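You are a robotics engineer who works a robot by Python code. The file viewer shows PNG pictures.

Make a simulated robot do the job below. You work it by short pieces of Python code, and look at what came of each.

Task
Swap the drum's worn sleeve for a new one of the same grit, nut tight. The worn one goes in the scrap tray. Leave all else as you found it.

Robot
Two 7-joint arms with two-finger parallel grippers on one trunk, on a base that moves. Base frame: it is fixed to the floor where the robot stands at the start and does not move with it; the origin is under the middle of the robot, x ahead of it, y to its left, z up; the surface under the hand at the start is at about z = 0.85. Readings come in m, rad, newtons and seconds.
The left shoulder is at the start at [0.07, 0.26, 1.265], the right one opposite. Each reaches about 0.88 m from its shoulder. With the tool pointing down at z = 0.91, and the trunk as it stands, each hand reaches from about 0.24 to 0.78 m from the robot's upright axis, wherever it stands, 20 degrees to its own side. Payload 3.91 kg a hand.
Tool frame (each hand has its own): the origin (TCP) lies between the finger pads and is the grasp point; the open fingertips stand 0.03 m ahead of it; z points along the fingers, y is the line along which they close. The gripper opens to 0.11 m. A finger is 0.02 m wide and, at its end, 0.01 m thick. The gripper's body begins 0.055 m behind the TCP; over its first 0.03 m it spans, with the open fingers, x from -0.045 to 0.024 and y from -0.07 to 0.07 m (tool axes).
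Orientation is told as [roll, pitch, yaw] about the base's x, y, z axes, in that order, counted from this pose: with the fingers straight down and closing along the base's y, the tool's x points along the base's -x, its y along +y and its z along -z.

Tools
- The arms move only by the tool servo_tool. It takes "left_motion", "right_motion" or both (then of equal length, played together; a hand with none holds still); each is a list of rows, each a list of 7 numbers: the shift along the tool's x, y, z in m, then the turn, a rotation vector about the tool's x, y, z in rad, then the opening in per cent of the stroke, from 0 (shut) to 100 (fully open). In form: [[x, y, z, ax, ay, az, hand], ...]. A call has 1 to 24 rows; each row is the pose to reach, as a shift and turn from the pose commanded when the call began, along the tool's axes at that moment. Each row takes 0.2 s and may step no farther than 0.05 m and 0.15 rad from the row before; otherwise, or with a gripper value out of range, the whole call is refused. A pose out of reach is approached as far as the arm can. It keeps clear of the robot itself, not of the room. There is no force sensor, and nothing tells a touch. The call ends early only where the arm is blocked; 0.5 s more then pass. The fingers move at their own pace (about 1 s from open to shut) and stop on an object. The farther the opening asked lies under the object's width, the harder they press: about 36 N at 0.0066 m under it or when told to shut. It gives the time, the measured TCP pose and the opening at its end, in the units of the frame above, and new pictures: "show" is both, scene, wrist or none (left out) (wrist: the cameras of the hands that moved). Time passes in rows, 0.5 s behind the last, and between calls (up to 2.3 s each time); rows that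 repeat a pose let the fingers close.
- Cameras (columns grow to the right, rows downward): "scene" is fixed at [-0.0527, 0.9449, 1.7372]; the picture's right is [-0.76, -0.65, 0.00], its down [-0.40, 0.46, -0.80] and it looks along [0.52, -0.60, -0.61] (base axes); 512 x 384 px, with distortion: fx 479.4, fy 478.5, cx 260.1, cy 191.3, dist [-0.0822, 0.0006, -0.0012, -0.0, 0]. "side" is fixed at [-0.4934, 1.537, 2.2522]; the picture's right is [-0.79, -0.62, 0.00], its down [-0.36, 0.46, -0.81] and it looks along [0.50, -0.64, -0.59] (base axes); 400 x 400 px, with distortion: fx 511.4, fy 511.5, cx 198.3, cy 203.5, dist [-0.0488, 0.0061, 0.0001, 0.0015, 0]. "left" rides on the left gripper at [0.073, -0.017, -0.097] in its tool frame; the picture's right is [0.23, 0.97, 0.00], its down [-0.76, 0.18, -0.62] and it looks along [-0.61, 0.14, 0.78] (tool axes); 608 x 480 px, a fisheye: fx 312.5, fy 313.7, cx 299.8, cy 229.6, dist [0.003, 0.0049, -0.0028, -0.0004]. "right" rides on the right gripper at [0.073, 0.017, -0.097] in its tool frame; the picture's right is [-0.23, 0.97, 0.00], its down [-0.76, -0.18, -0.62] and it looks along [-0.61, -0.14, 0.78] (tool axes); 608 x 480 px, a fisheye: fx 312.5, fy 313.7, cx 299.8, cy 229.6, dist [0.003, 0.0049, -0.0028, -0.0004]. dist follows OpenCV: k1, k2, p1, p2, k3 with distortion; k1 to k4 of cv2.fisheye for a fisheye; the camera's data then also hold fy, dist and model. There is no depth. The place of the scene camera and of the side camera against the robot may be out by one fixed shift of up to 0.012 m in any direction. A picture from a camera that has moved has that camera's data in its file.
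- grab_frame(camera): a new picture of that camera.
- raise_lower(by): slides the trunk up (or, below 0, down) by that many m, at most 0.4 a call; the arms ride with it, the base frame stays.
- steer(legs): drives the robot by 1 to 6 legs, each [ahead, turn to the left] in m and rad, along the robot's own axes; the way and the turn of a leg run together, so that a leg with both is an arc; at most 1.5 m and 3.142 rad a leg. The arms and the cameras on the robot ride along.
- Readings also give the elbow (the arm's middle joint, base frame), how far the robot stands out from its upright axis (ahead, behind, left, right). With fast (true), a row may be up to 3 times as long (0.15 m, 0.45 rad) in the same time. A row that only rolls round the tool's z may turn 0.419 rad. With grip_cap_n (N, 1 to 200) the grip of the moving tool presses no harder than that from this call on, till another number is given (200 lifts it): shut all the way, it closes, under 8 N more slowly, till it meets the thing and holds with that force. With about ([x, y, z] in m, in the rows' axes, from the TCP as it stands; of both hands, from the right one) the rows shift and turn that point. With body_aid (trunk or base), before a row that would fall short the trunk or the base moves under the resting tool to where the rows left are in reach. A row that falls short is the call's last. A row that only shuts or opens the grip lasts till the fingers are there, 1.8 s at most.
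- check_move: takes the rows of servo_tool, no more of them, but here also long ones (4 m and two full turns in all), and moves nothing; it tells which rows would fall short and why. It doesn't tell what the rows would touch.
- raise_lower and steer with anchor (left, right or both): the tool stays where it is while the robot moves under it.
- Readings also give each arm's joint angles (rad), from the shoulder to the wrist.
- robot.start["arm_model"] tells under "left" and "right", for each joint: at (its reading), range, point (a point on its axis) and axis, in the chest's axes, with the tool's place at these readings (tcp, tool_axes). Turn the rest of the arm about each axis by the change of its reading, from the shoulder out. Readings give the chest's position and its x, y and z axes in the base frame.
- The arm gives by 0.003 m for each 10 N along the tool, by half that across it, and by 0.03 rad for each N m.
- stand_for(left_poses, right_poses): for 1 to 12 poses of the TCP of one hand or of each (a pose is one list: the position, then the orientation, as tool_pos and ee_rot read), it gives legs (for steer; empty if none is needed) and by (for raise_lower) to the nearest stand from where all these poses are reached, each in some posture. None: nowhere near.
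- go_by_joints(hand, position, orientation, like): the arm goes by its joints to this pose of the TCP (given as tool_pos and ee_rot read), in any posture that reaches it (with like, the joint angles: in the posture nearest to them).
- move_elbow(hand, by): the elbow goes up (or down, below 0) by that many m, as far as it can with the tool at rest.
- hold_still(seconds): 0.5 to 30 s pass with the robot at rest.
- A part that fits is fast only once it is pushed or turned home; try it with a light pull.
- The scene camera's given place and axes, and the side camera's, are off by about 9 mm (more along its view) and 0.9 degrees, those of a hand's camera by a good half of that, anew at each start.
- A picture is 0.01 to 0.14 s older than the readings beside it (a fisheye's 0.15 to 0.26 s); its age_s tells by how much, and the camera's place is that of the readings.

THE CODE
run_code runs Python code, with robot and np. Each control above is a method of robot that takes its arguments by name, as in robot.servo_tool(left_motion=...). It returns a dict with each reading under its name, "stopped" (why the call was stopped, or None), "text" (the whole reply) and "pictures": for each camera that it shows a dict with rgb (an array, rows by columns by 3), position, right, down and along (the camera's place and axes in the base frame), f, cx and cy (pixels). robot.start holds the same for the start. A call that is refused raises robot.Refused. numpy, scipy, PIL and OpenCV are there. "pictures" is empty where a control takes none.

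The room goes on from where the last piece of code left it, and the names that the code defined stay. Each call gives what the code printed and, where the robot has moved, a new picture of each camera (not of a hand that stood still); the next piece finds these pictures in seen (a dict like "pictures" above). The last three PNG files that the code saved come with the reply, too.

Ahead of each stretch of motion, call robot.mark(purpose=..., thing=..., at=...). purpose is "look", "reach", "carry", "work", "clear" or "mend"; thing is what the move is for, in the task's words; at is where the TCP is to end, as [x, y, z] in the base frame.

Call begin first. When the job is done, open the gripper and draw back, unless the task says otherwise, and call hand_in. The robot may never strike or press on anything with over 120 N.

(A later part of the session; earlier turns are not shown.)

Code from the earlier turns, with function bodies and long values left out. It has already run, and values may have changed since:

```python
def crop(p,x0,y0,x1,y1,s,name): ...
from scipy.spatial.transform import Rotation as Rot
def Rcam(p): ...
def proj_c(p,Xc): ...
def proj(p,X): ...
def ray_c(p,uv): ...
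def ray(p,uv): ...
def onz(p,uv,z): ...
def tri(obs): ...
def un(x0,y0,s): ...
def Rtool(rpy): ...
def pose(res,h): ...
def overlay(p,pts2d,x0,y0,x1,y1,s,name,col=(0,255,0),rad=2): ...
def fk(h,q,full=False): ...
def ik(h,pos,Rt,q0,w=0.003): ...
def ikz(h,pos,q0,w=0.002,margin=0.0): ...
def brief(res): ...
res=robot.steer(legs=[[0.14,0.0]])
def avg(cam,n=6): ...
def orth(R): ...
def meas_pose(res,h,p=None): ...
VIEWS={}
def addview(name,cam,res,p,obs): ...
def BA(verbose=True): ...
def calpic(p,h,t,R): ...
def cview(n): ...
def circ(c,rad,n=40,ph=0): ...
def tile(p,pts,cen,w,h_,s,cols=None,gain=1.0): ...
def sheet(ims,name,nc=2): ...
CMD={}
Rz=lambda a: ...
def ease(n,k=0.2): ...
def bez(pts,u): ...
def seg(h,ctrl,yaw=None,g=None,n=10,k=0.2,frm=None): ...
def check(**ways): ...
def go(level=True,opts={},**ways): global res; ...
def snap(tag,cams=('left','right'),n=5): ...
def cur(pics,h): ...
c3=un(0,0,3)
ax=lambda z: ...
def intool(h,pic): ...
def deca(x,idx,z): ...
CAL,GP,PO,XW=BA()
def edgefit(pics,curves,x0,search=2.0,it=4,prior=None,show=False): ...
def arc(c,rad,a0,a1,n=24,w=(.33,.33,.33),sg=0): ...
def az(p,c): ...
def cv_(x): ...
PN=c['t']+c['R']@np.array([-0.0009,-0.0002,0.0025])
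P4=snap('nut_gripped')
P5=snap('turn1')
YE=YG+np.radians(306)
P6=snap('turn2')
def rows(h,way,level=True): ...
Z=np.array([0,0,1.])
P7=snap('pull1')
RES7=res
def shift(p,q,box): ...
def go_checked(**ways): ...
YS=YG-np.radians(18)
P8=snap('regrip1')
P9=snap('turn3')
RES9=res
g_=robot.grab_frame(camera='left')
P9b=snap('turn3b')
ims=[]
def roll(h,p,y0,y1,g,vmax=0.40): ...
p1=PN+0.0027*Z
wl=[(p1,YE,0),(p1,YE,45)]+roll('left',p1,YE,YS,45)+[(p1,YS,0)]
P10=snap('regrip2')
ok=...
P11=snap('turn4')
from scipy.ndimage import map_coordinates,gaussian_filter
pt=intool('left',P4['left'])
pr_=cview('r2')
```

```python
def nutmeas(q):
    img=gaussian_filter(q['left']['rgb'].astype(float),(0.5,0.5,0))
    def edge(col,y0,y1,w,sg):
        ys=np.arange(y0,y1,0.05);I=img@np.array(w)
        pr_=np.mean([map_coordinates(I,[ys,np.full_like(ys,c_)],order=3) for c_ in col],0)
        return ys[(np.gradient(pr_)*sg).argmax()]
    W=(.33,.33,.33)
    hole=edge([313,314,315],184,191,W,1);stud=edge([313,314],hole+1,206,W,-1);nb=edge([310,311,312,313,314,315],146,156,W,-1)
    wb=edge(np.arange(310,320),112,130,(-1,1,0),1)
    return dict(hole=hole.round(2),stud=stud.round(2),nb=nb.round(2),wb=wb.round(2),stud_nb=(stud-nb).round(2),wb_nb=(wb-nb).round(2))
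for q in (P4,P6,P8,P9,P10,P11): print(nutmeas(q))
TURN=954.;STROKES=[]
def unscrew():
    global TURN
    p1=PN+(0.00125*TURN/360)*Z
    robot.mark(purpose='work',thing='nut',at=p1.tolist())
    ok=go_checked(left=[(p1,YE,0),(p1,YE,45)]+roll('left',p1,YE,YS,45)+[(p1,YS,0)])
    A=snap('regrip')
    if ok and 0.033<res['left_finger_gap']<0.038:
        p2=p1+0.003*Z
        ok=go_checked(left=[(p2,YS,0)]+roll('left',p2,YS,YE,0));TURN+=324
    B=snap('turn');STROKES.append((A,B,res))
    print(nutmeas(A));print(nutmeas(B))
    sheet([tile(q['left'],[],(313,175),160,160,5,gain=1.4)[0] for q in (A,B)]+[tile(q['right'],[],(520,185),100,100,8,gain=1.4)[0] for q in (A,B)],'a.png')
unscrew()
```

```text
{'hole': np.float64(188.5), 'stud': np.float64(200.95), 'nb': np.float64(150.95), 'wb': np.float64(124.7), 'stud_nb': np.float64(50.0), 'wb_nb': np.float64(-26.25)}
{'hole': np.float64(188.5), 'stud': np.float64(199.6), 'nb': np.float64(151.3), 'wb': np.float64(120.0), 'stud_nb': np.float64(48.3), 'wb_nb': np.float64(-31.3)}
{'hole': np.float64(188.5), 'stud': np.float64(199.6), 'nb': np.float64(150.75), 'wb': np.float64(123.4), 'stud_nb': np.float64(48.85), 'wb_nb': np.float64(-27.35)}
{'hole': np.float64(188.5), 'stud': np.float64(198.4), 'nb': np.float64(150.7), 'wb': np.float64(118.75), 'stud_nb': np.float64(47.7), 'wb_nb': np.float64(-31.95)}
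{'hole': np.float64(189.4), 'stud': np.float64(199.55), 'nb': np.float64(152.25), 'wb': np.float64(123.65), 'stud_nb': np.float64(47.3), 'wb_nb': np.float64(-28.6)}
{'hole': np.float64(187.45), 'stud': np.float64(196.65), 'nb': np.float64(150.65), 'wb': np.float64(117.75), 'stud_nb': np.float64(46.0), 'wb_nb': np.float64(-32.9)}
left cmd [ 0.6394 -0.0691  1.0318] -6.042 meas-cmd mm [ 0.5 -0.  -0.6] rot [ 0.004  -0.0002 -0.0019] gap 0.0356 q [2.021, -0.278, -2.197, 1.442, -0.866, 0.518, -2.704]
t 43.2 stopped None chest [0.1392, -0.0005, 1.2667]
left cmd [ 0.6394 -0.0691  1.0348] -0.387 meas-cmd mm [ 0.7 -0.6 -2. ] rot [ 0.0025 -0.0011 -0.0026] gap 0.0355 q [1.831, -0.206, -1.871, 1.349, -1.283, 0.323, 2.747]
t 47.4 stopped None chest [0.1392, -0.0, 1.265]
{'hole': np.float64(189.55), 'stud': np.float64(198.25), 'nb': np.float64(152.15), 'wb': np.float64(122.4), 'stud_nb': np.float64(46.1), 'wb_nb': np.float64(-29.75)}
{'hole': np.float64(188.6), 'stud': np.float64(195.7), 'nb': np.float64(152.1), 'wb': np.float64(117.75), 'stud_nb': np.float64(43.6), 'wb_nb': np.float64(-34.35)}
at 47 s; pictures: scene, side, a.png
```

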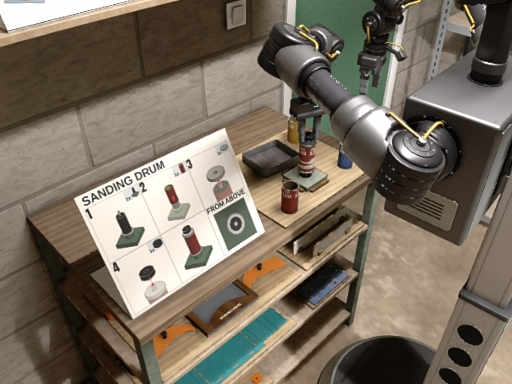

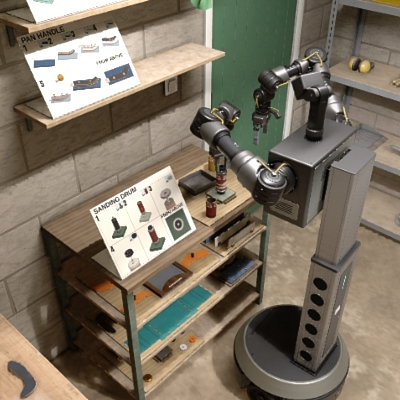

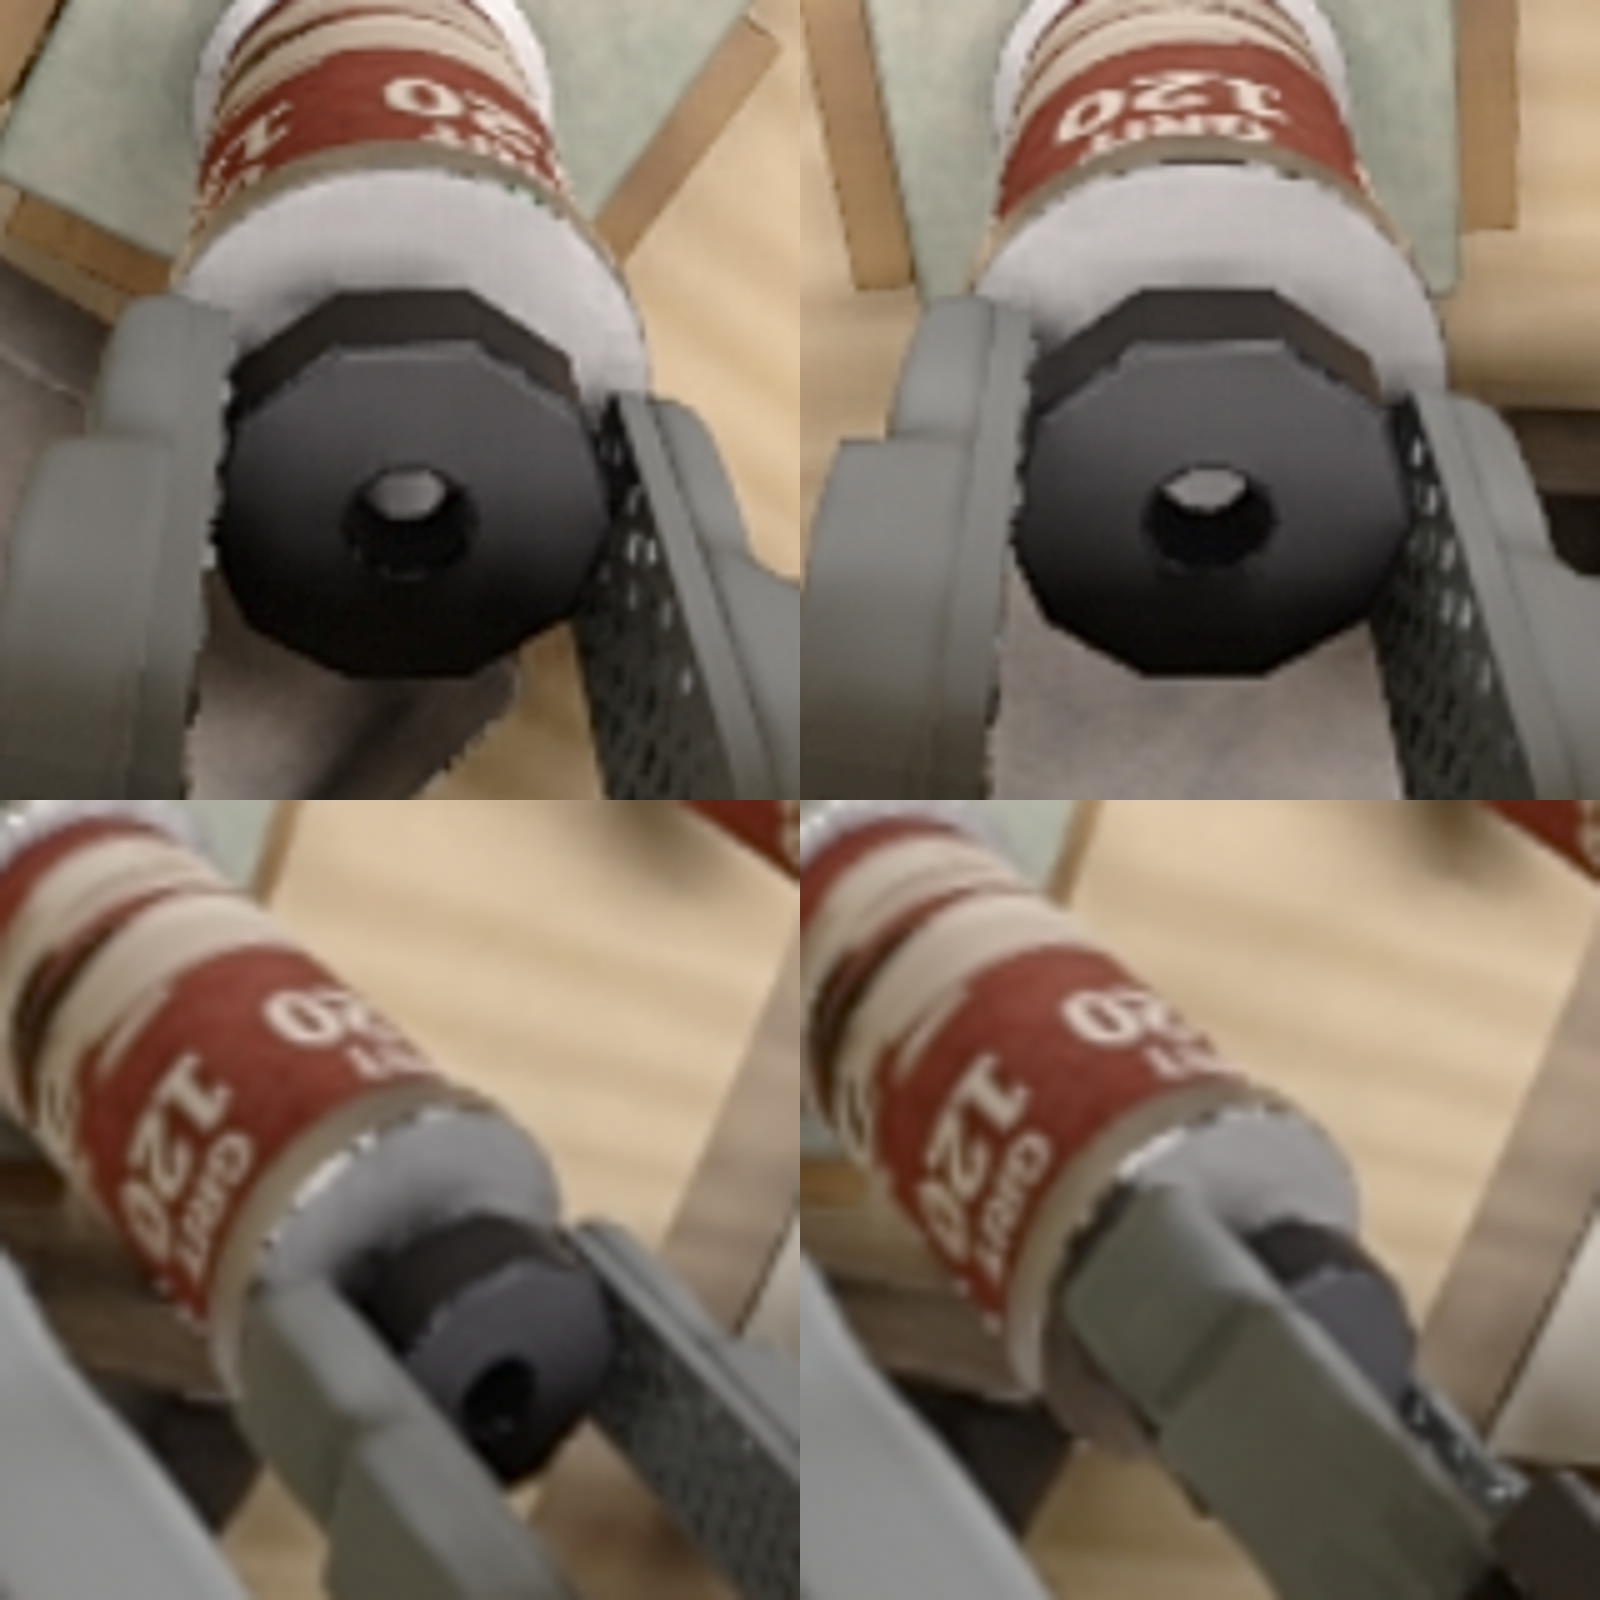

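```python
pz=CMD['left']['t'].copy()
go(left=[(pz+0.002*Z,YE,0),(pz+0.0025*Z,YE,0)])
B=snap('pull2');print(nutmeas(B));A=STROKES[-1][1]
for nm,box in dict(sleeve=(478,150,505,180),blue=(340,72,400,140),red=(545,100,600,150),finger=(520,195,560,235)).items(): print(nm,shift(A['right'],B['right'],box))
sheet([tile(q['left'],[],(313,175),160,160,5,gain=1.4)[0] for q in (A,B)]+[tile(q['right'],[],(520,185),100,100,8,gain=1.4)[0] for q in (A,B)],'a.png')
```

```text
left cmd [ 0.6394 -0.0691  1.0373] -0.387 meas-cmd mm [ 0.9 -0.8 -4.1] rot [ 0.0025  0.0006 -0.0033] gap 0.0355 q [1.831, -0.204, -1.869, 1.351, -1.283, 0.323, 2.745]
t 47.8 stopped None chest [0.14, -0.001, 1.2662]
{'hole': np.float64(188.6), 'stud': np.float64(195.75), 'nb': np.float64(152.1), 'wb': np.float64(117.75), 'stud_nb': np.float64(43.65), 'wb_nb': np.float64(-34.35)}
sleeve (array([ 0.36, -0.19]), 0.997)
blue (array([ 0.2 , -0.24]), 0.998)
red (array([ 0.24, -0.1 ]), 0.998)
finger (array([ 0.24, -0.07]), 0.983)
at 48 s; pictures: scene, side, a.png
```

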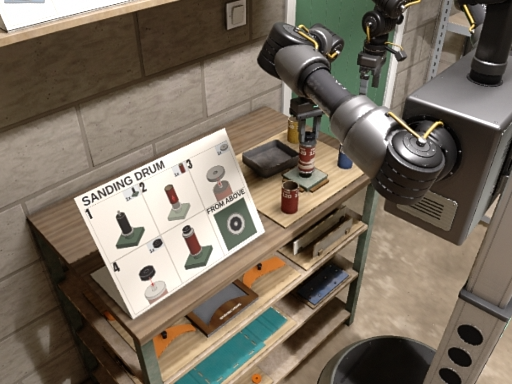

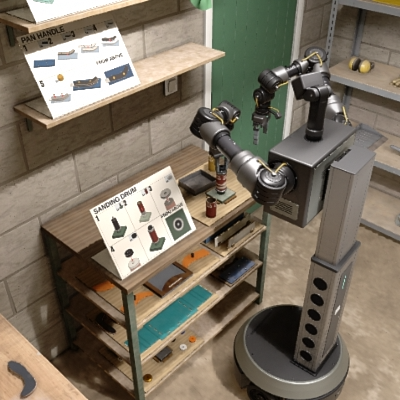

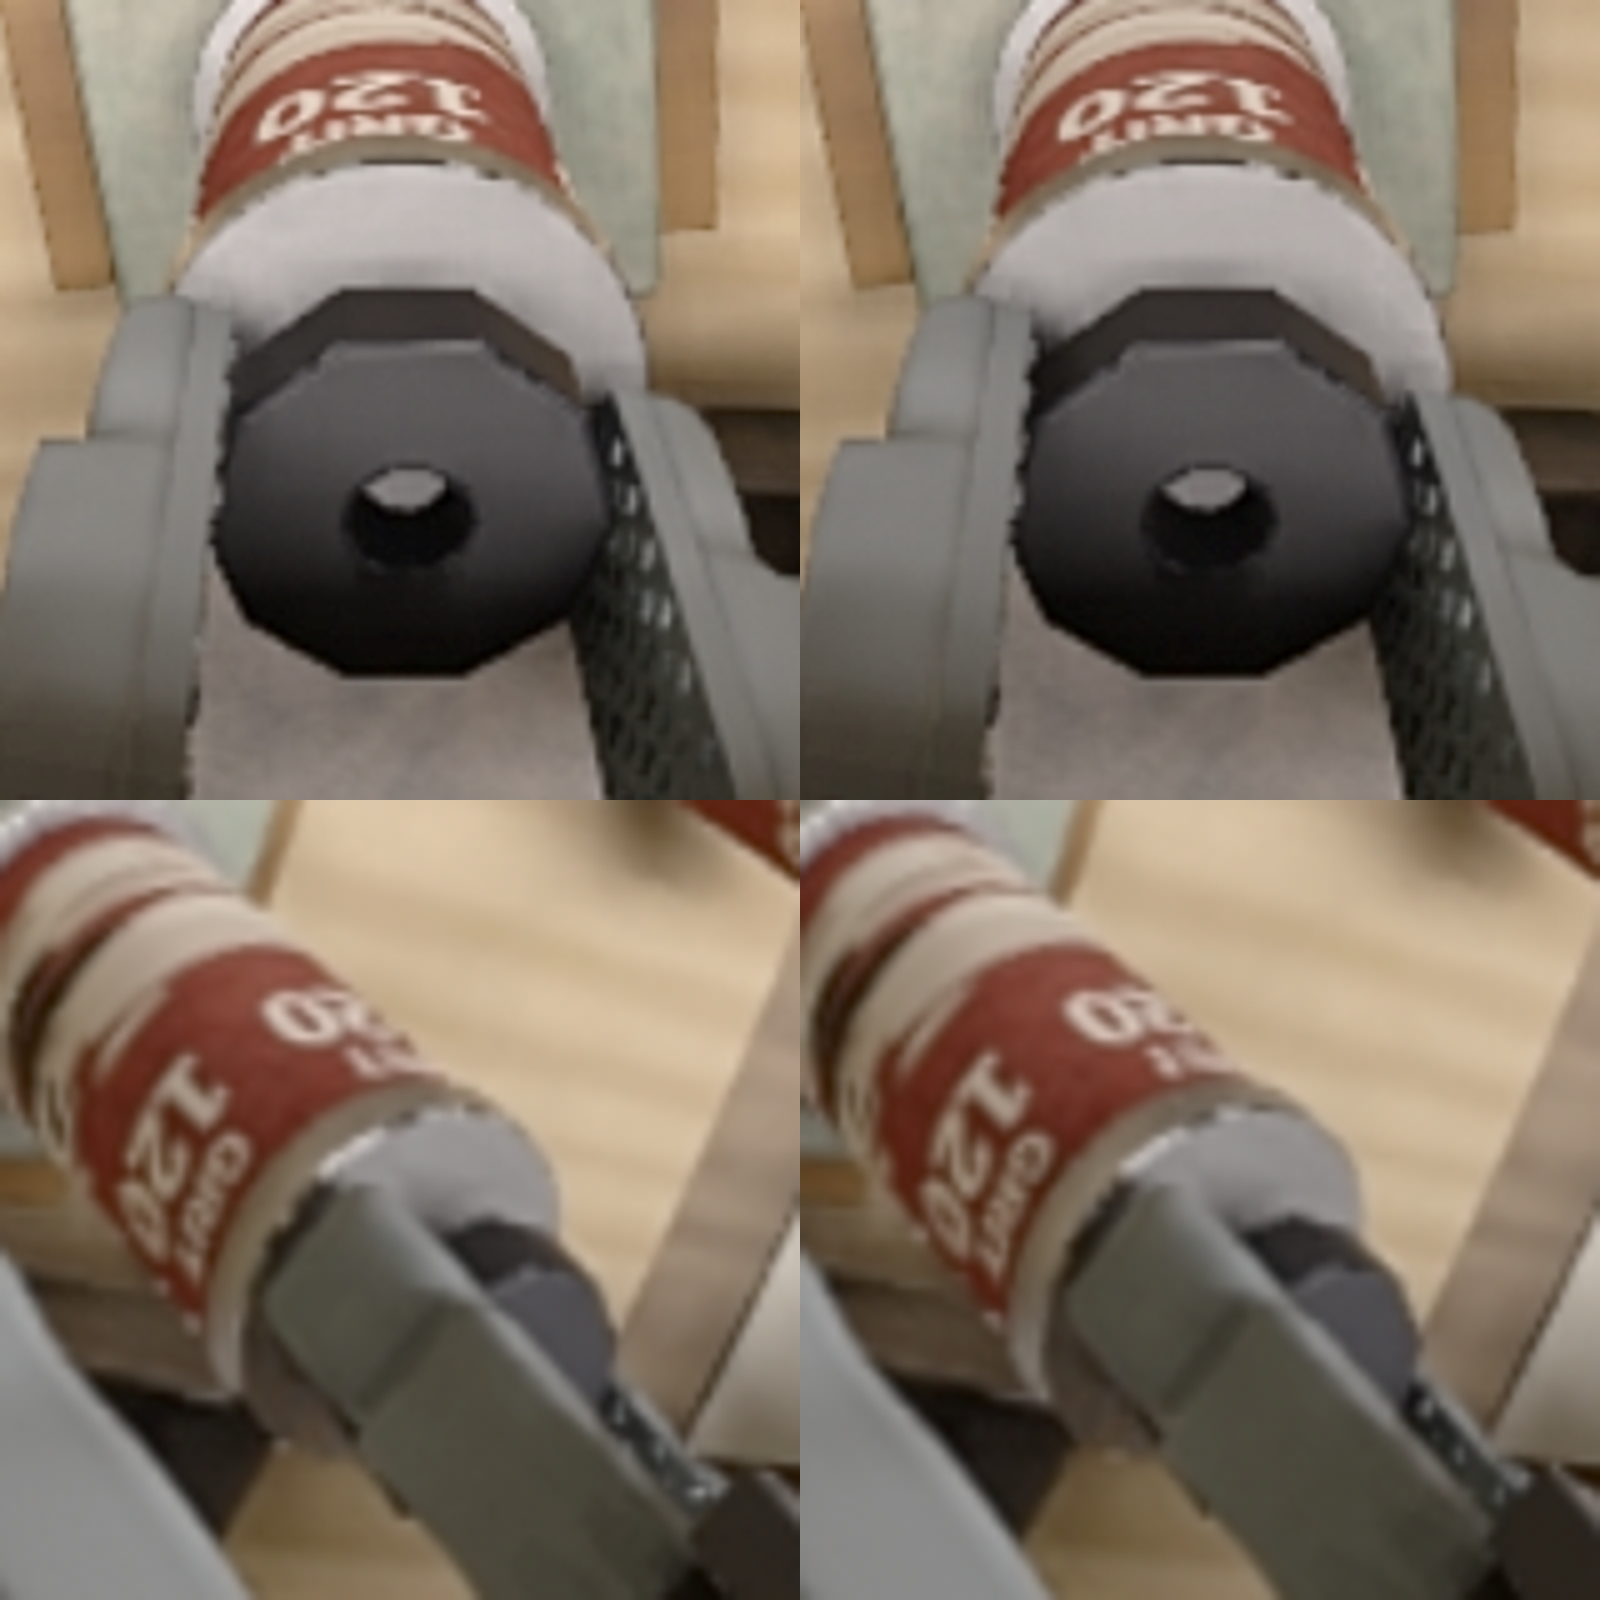

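```python
def unscrew():
    global TURN
    p1=PN+(0.00145*TURN/360)*Z
    robot.mark(purpose='work',thing='nut',at=p1.tolist())
    ok=go_checked(left=[(p1,YE,0),(p1,YE,45)]+roll('left',p1,YE,YS,45)+[(p1,YS,0)])
    A=snap('regrip')
    if ok and 0.033<res['left_finger_gap']<0.038:
        p2=p1+0.004*Z
        ok=go_checked(left=[(p2,YS,0)]+roll('left',p2,YS,YE,0));TURN+=324
    B=snap('turn');STROKES.append((A,B,res))
    for q in (A,B): print({k:float(v) for k,v in nutmeas(q).items()})
    print('TURN',TURN)
    sheet([tile(q['left'],[],(313,175),160,160,5,gain=1.4)[0] for q in (A,B)]+[tile(q['right'],[],(520,185),100,100,8,gain=1.4)[0] for q in (A,B)],'a.png')
unscrew()
```

```text
left cmd [ 0.6394 -0.0691  1.0336] -6.042 meas-cmd mm [ 0.4 -1.4 -1.4] rot [ 0.0032 -0.0008 -0.0015] gap 0.0365 q [2.047, -0.29, -2.231, 1.454, -0.812, 0.538, -2.672]
t 53.7 stopped None chest [0.1391, -0.0003, 1.2647]
left cmd [ 0.6394 -0.0691  1.0376] -0.387 meas-cmd mm [ 0.4 -0.7 -0.5] rot [0.0039 0.0038 0.0039] gap 0.0365 q [1.822, -0.206, -1.841, 1.332, -1.319, 0.318, 2.733]
t 57.8 stopped None chest [0.1389, -0.0006, 1.2644]
{'hole': 190.95, 'stud': 198.2, 'nb': 153.55, 'wb': 122.85, 'stud_nb': 44.65, 'wb_nb': -30.7}
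{'hole': 185.65, 'stud': 198.15, 'nb': 153.65, 'wb': 115.8, 'stud_nb': 44.5, 'wb_nb': -37.85}
TURN 1602.0
at 58 s; pictures: scene, left, side, a.png
```

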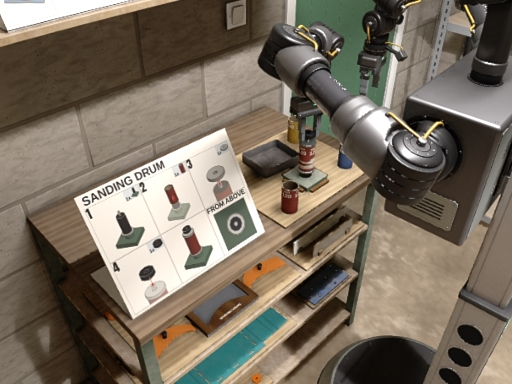

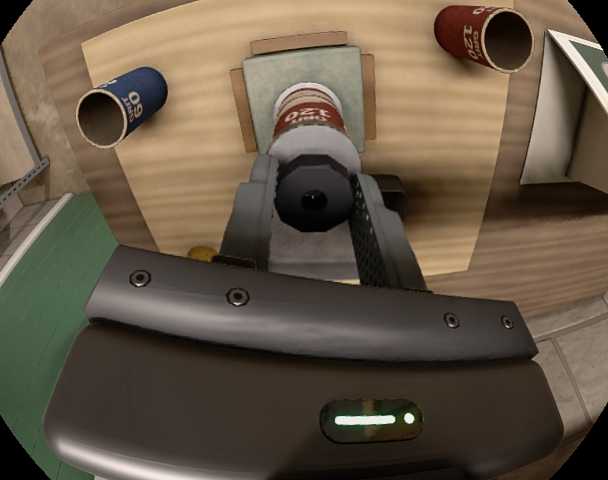

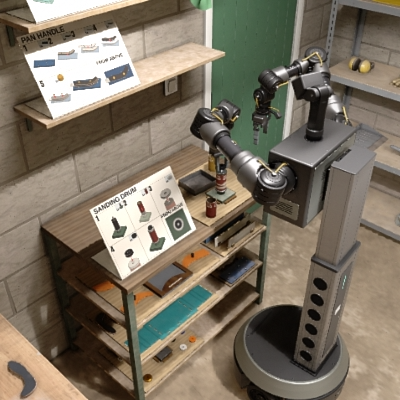

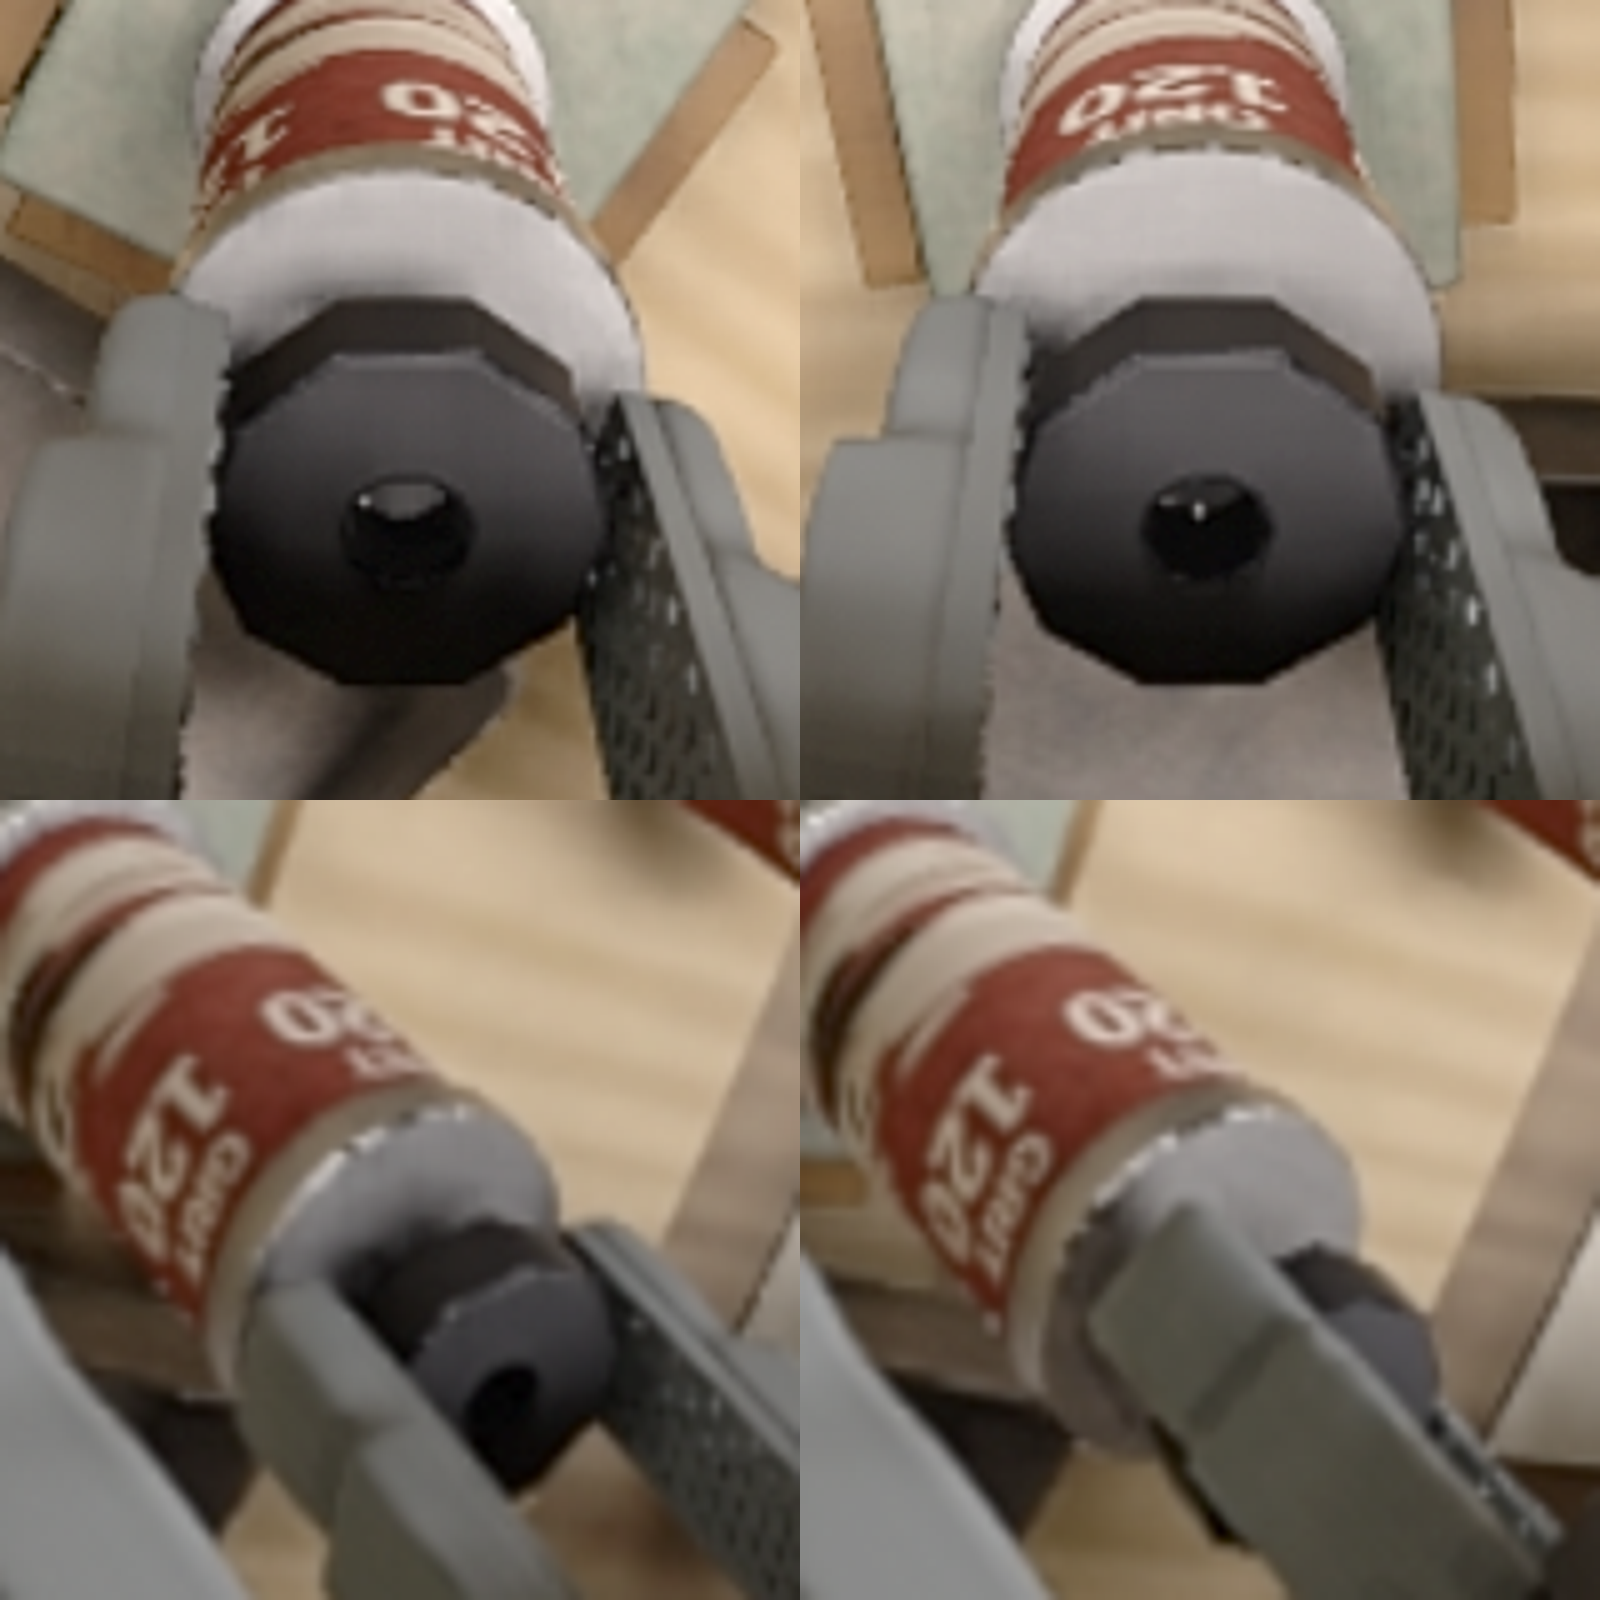

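```python
NUTFREE=CMD['left']['t'].copy();PNUTFREE=STROKES[-1][1];RESNUTFREE=res
D=np.array([0.6397,-0.0692,0.]);YR=0.5
up=[(NUTFREE+d*Z,YE,0) for d in (0.004,0.011,0.022)]
wl=up+seg('left',[NUTFREE+0.11*Z,[0.60,0.10,1.17],[0.58,0.29,1.16]],n=13,k=0.15,frm=up[-1])
c=CMD['right']
wr=[(c['t'],c['yaw'],100)]*7+seg('right',[[0.635,-0.09,1.12],D+1.09*Z,D+1.0195*Z],yaw=YR,g=66,n=14,k=0.25)
wr+=[wr[-1]]
wl+=[wl[-1]]*(len(wr)-len(wl))
print([round(float(np.linalg.norm(a[0]-b[0])),2) for a,b in zip(wl,wr)])
print(np.array([w[0] for w in wr[-8:]]))
robot.mark(purpose='carry',thing='nut (held aside by the left hand; the right hand reaches for the washer)',at=[0.58,0.29,1.16])
ok=go_checked(left=wl,right=wr)
PW=snap('at_washer');RESW=res
```

```text
[0.24, 0.24, 0.24, 0.23, 0.24, 0.27, 0.3, 0.32, 0.34, 0.36, 0.37, 0.38, 0.39, 0.4, 0.41, 0.4, 0.39, 0.38, 0.38, 0.39, 0.39, 0.39]
[[ 0.6239 -0.1292  1.1059]
 [ 0.6299 -0.1066  1.0972]
 [ 0.6352 -0.0869  1.0829]
 [ 0.6384 -0.0744  1.0618]
 [ 0.6394 -0.0703  1.0427]
 [ 0.6397 -0.0693  1.0284]
 [ 0.6397 -0.0692  1.0195]
 [ 0.6397 -0.0692  1.0195]]
left cmd [0.58 0.29 1.16] -0.387 meas-cmd mm [ 1.  -0.5  0. ] rot [0.002  0.0042 0.0011] gap 0.0365 q [2.337, 0.707, -2.103, 2.135, -1.274, 0.478, 2.531]
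right cmd [ 0.6397 -0.0692  1.0195] 0.5 meas-cmd mm [ 0.9 -0.1 -1.4] rot [-0.0031 -0.0004 -0.0046] gap 0.0729 q [1.894, 0.122, -2.014, 1.735, -1.127, 0.253, 2.669]
t 62.9 stopped None chest [0.1389, -0.0004, 1.2649]
at 63 s; pictures: scene, right, left, side
```

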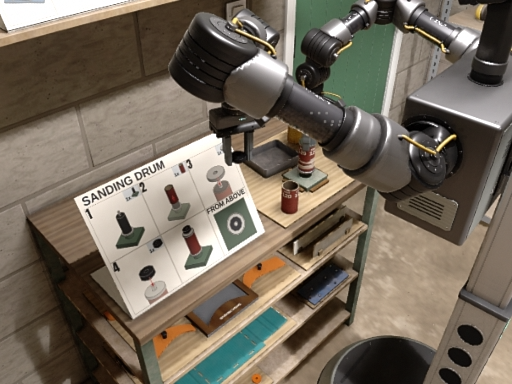

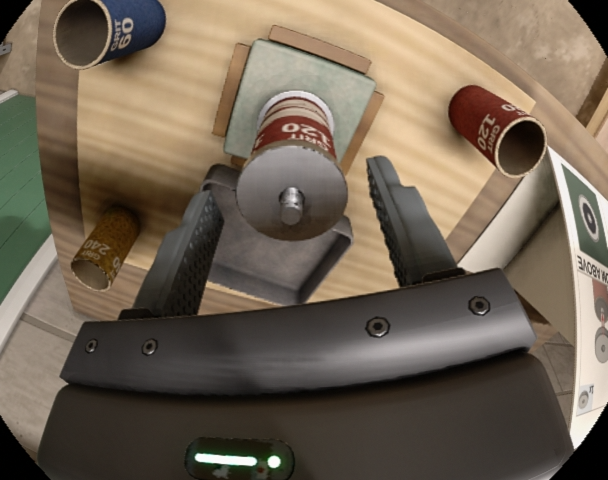

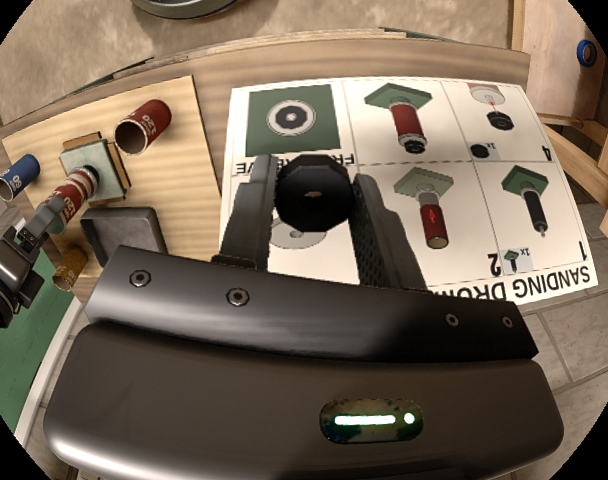

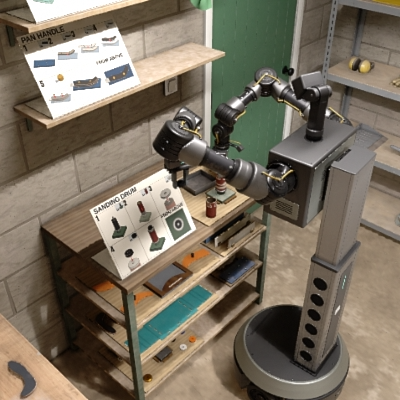

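```python
p=cur(PW,'right')
pts=[circ(D+0.9945*Z,0.0253),circ(D+0.9865*Z,0.0253),circ(D+1.008*Z,0.004,12)]
tile(p,pts,(294,180),200,150,8,gain=1.2)[0].save('a.png')
tile(p,[np.array(list(XW.values()))],(304,150),608,300,3)[0].save('b.png')
p=cur(PW,'left');tile(p,pts,(60,200),120,120,9,gain=1.3)[0].save('c.png')
```

```text
at 63 s; pictures: a.png, b.png, c.png
```

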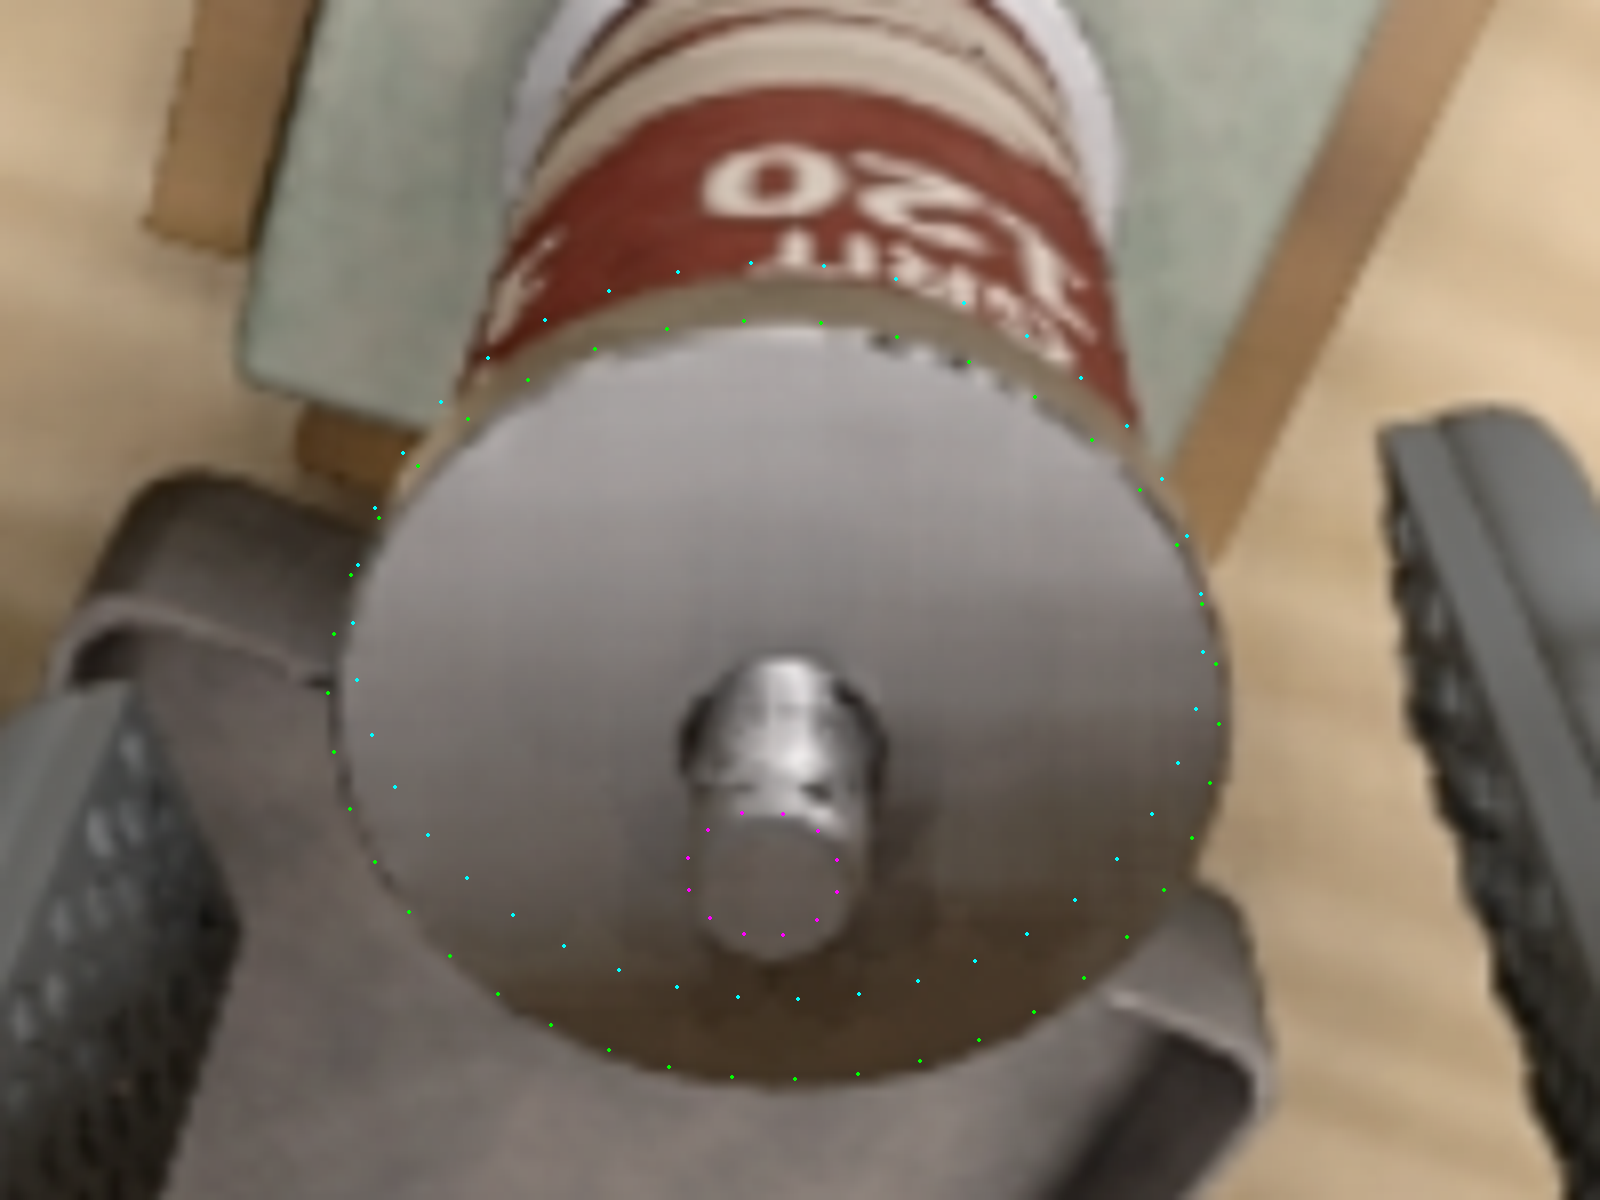

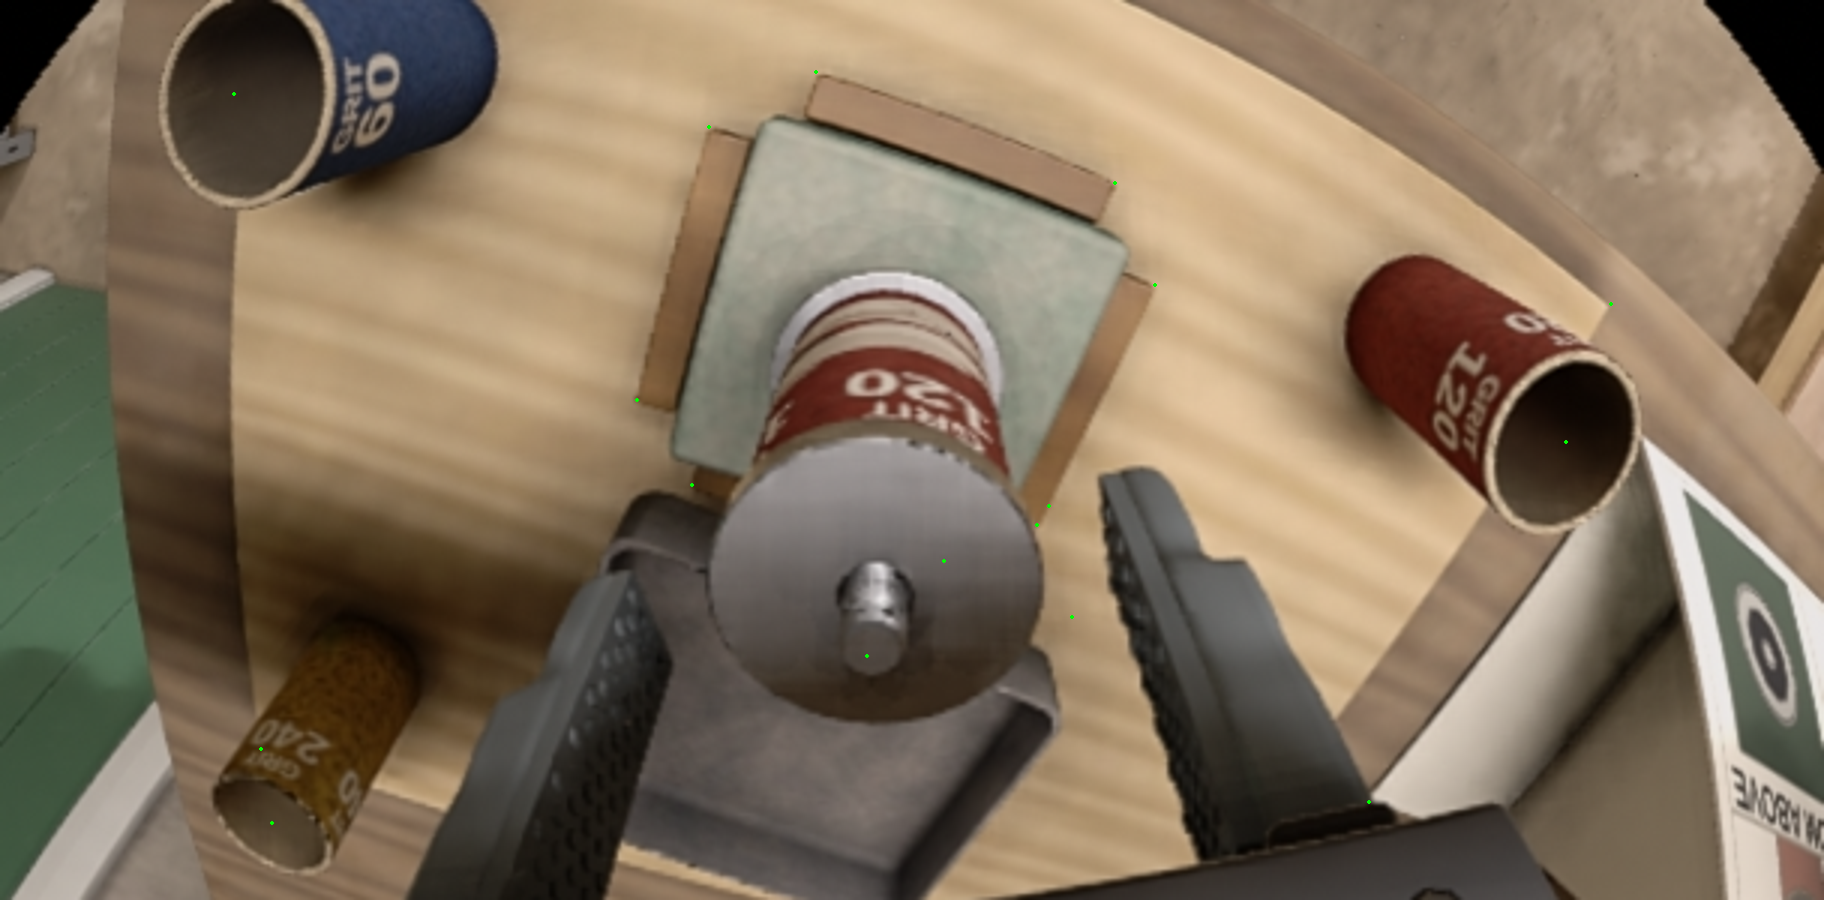

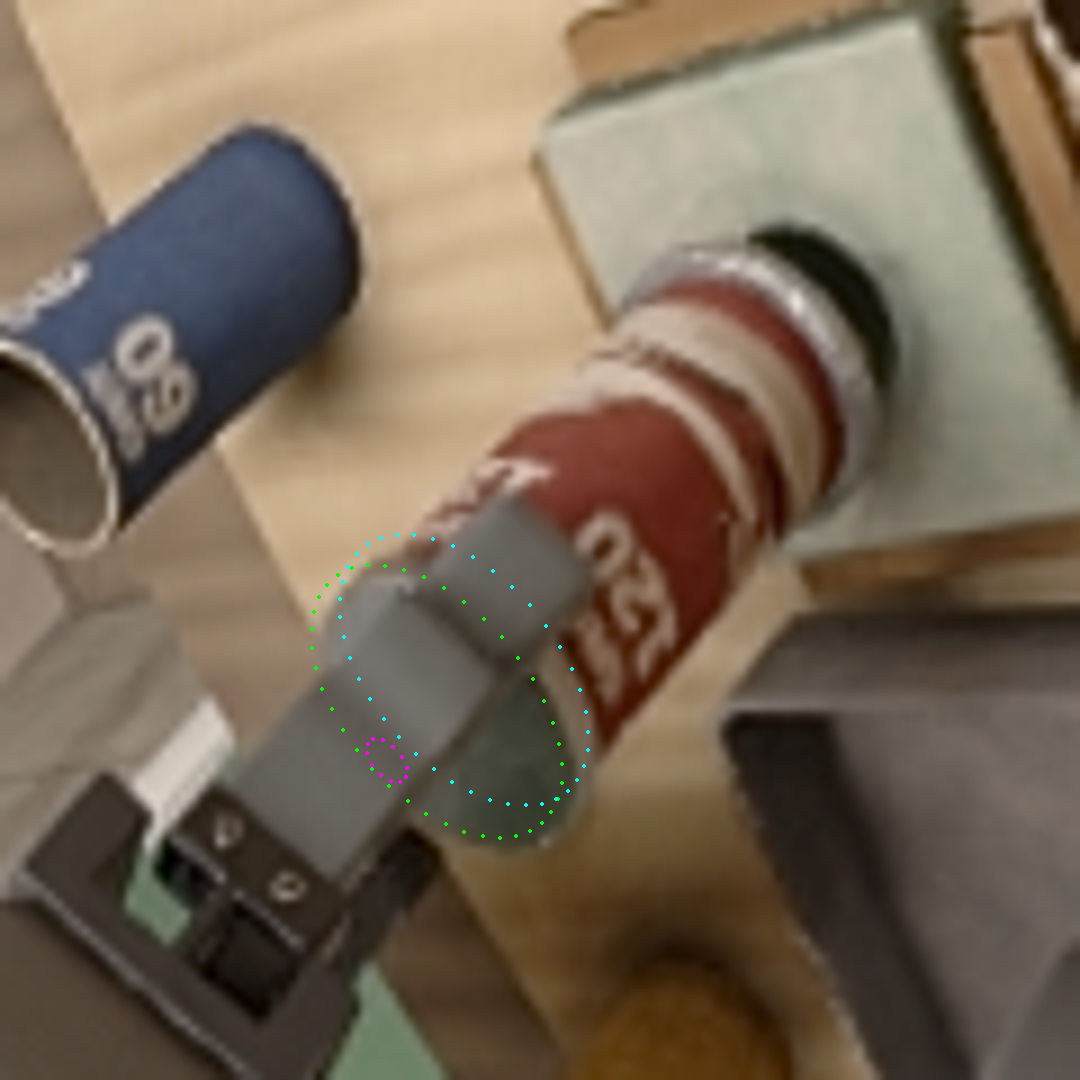

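```python
ua=un(194,105,8)
addview('r4','right',RESW,PW['right'],dict(c_n_r=c3(818,73),c_n_l=c3(1115,185),c_l_n=c3(1154,287),c_r_n=c3(710,128),c_r_f=ua(143,226),b_nl=c3(1609,306),red=c3(1563,440),yel=c3(274,824)))
del VIEWS['r4']['obs']['red'],VIEWS['r4']['obs']['yel']
CAL,GP,PO,XW=BA(False);print(CAL['right'][0],PO['r4'][0],Rot.from_matrix(PO['r4'][1]@CMD['right']['R'].T).as_rotvec())
pt=intool('right',PW['right'])
for rad in (0.025,0.0253,0.0256):
    f=lambda x:[[arc(x[:3],rad,np.pi-1.15,np.pi+1.15,40),arc(x[:3],rad,1.35,1.9,8),arc(x[:3],rad,-1.9,-1.35,8),arc([x[0],x[1],x[3]],rad,-0.8,0.8,20,w=(-1,1,0))]]
    print(rad,edgefit([pt],f,[-0.0003,0.0003,0.0235,0.031],search=1.5))
# sleeve rims (inner edge) in all views
def rimfit(names,c0):
    pics=[cview(n) for n in names]
    f=lambda x:[[arc(x[:3],x[3],0,2*np.pi,48,sg=SG)] for p in pics]
    return pics,f
for SG in (1,-1):
    pics,f=rimfit(['r0','l0','l2','r2','l3','r4'],XW['red'])
    print(SG,edgefit(pics,f,[*XW['red'],0.0215 if SG==-1 else 0.0225],search=1.8))
pw=cview('r4');f=lambda x:[[arc(x[:3],0.0253,YR-1.15,YR+1.15,40),arc(x[:3],0.0253,YR+1.25,YR+1.8,8),arc(x[:3],0.0253,YR-1.8,YR-1.25,8)]]
print('washer world',edgefit([pw],f,[0.640,-0.069,0.9945]))
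```

```text
[ 0.0736  0.0219 -0.0952] [ 0.6402 -0.0692  1.0188] [-0.0027 -0.0001 -0.0035]
0.025 (array([0.0023, 0.0013, 0.0207, 0.0265]), np.float64(0.16532213250306965), 70)
0.0253 (array([0.0015, 0.0011, 0.0219, 0.0277]), np.float64(0.15738843682369294), 66)
0.0256 (array([0.0006, 0.0008, 0.0234, 0.0293]), np.float64(0.13893569309622394), 66)
1 (array([0.5857, 0.0797, 0.9416, 0.0211]), np.float64(0.1990722036092551), 288)
-1 (array([0.5855, 0.0797, 0.9414, 0.0237]), np.float64(0.2977204133316554), 232)
washer world (array([ 0.6386, -0.0689,  0.9965]), np.float64(0.18278460480043063), 55)
at 63 s; pictures: none, as the robot has not moved
```

```python
c=CMD['right'];PWG=c['t']+c['R']@np.array([0.0007,0.0008,-0.0012])
robot.mark(purpose='reach',thing='washer',at=PWG.tolist())
go(right=[(PWG,YR,66),(PWG,YR,0)],opts=dict(grip_cap_n=20))
PWg=snap('washer_gripped');RESWg=res
tile(PWg['right'],[],(294,180),200,150,6,gain=1.2)[0].save('a.png')
```

```text
right cmd [ 0.6387 -0.0688  1.0207] 0.5 meas-cmd mm [ 0.6 -0.2 -1.4] rot [-0.003   0.001   0.0013] gap 0.0503 q [1.895, 0.122, -2.012, 1.737, -1.129, 0.255, 2.665]
t 64.4 stopped None chest [0.1388, -0.0005, 1.2649]
at 64 s; pictures: scene, right, side, a.png
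```

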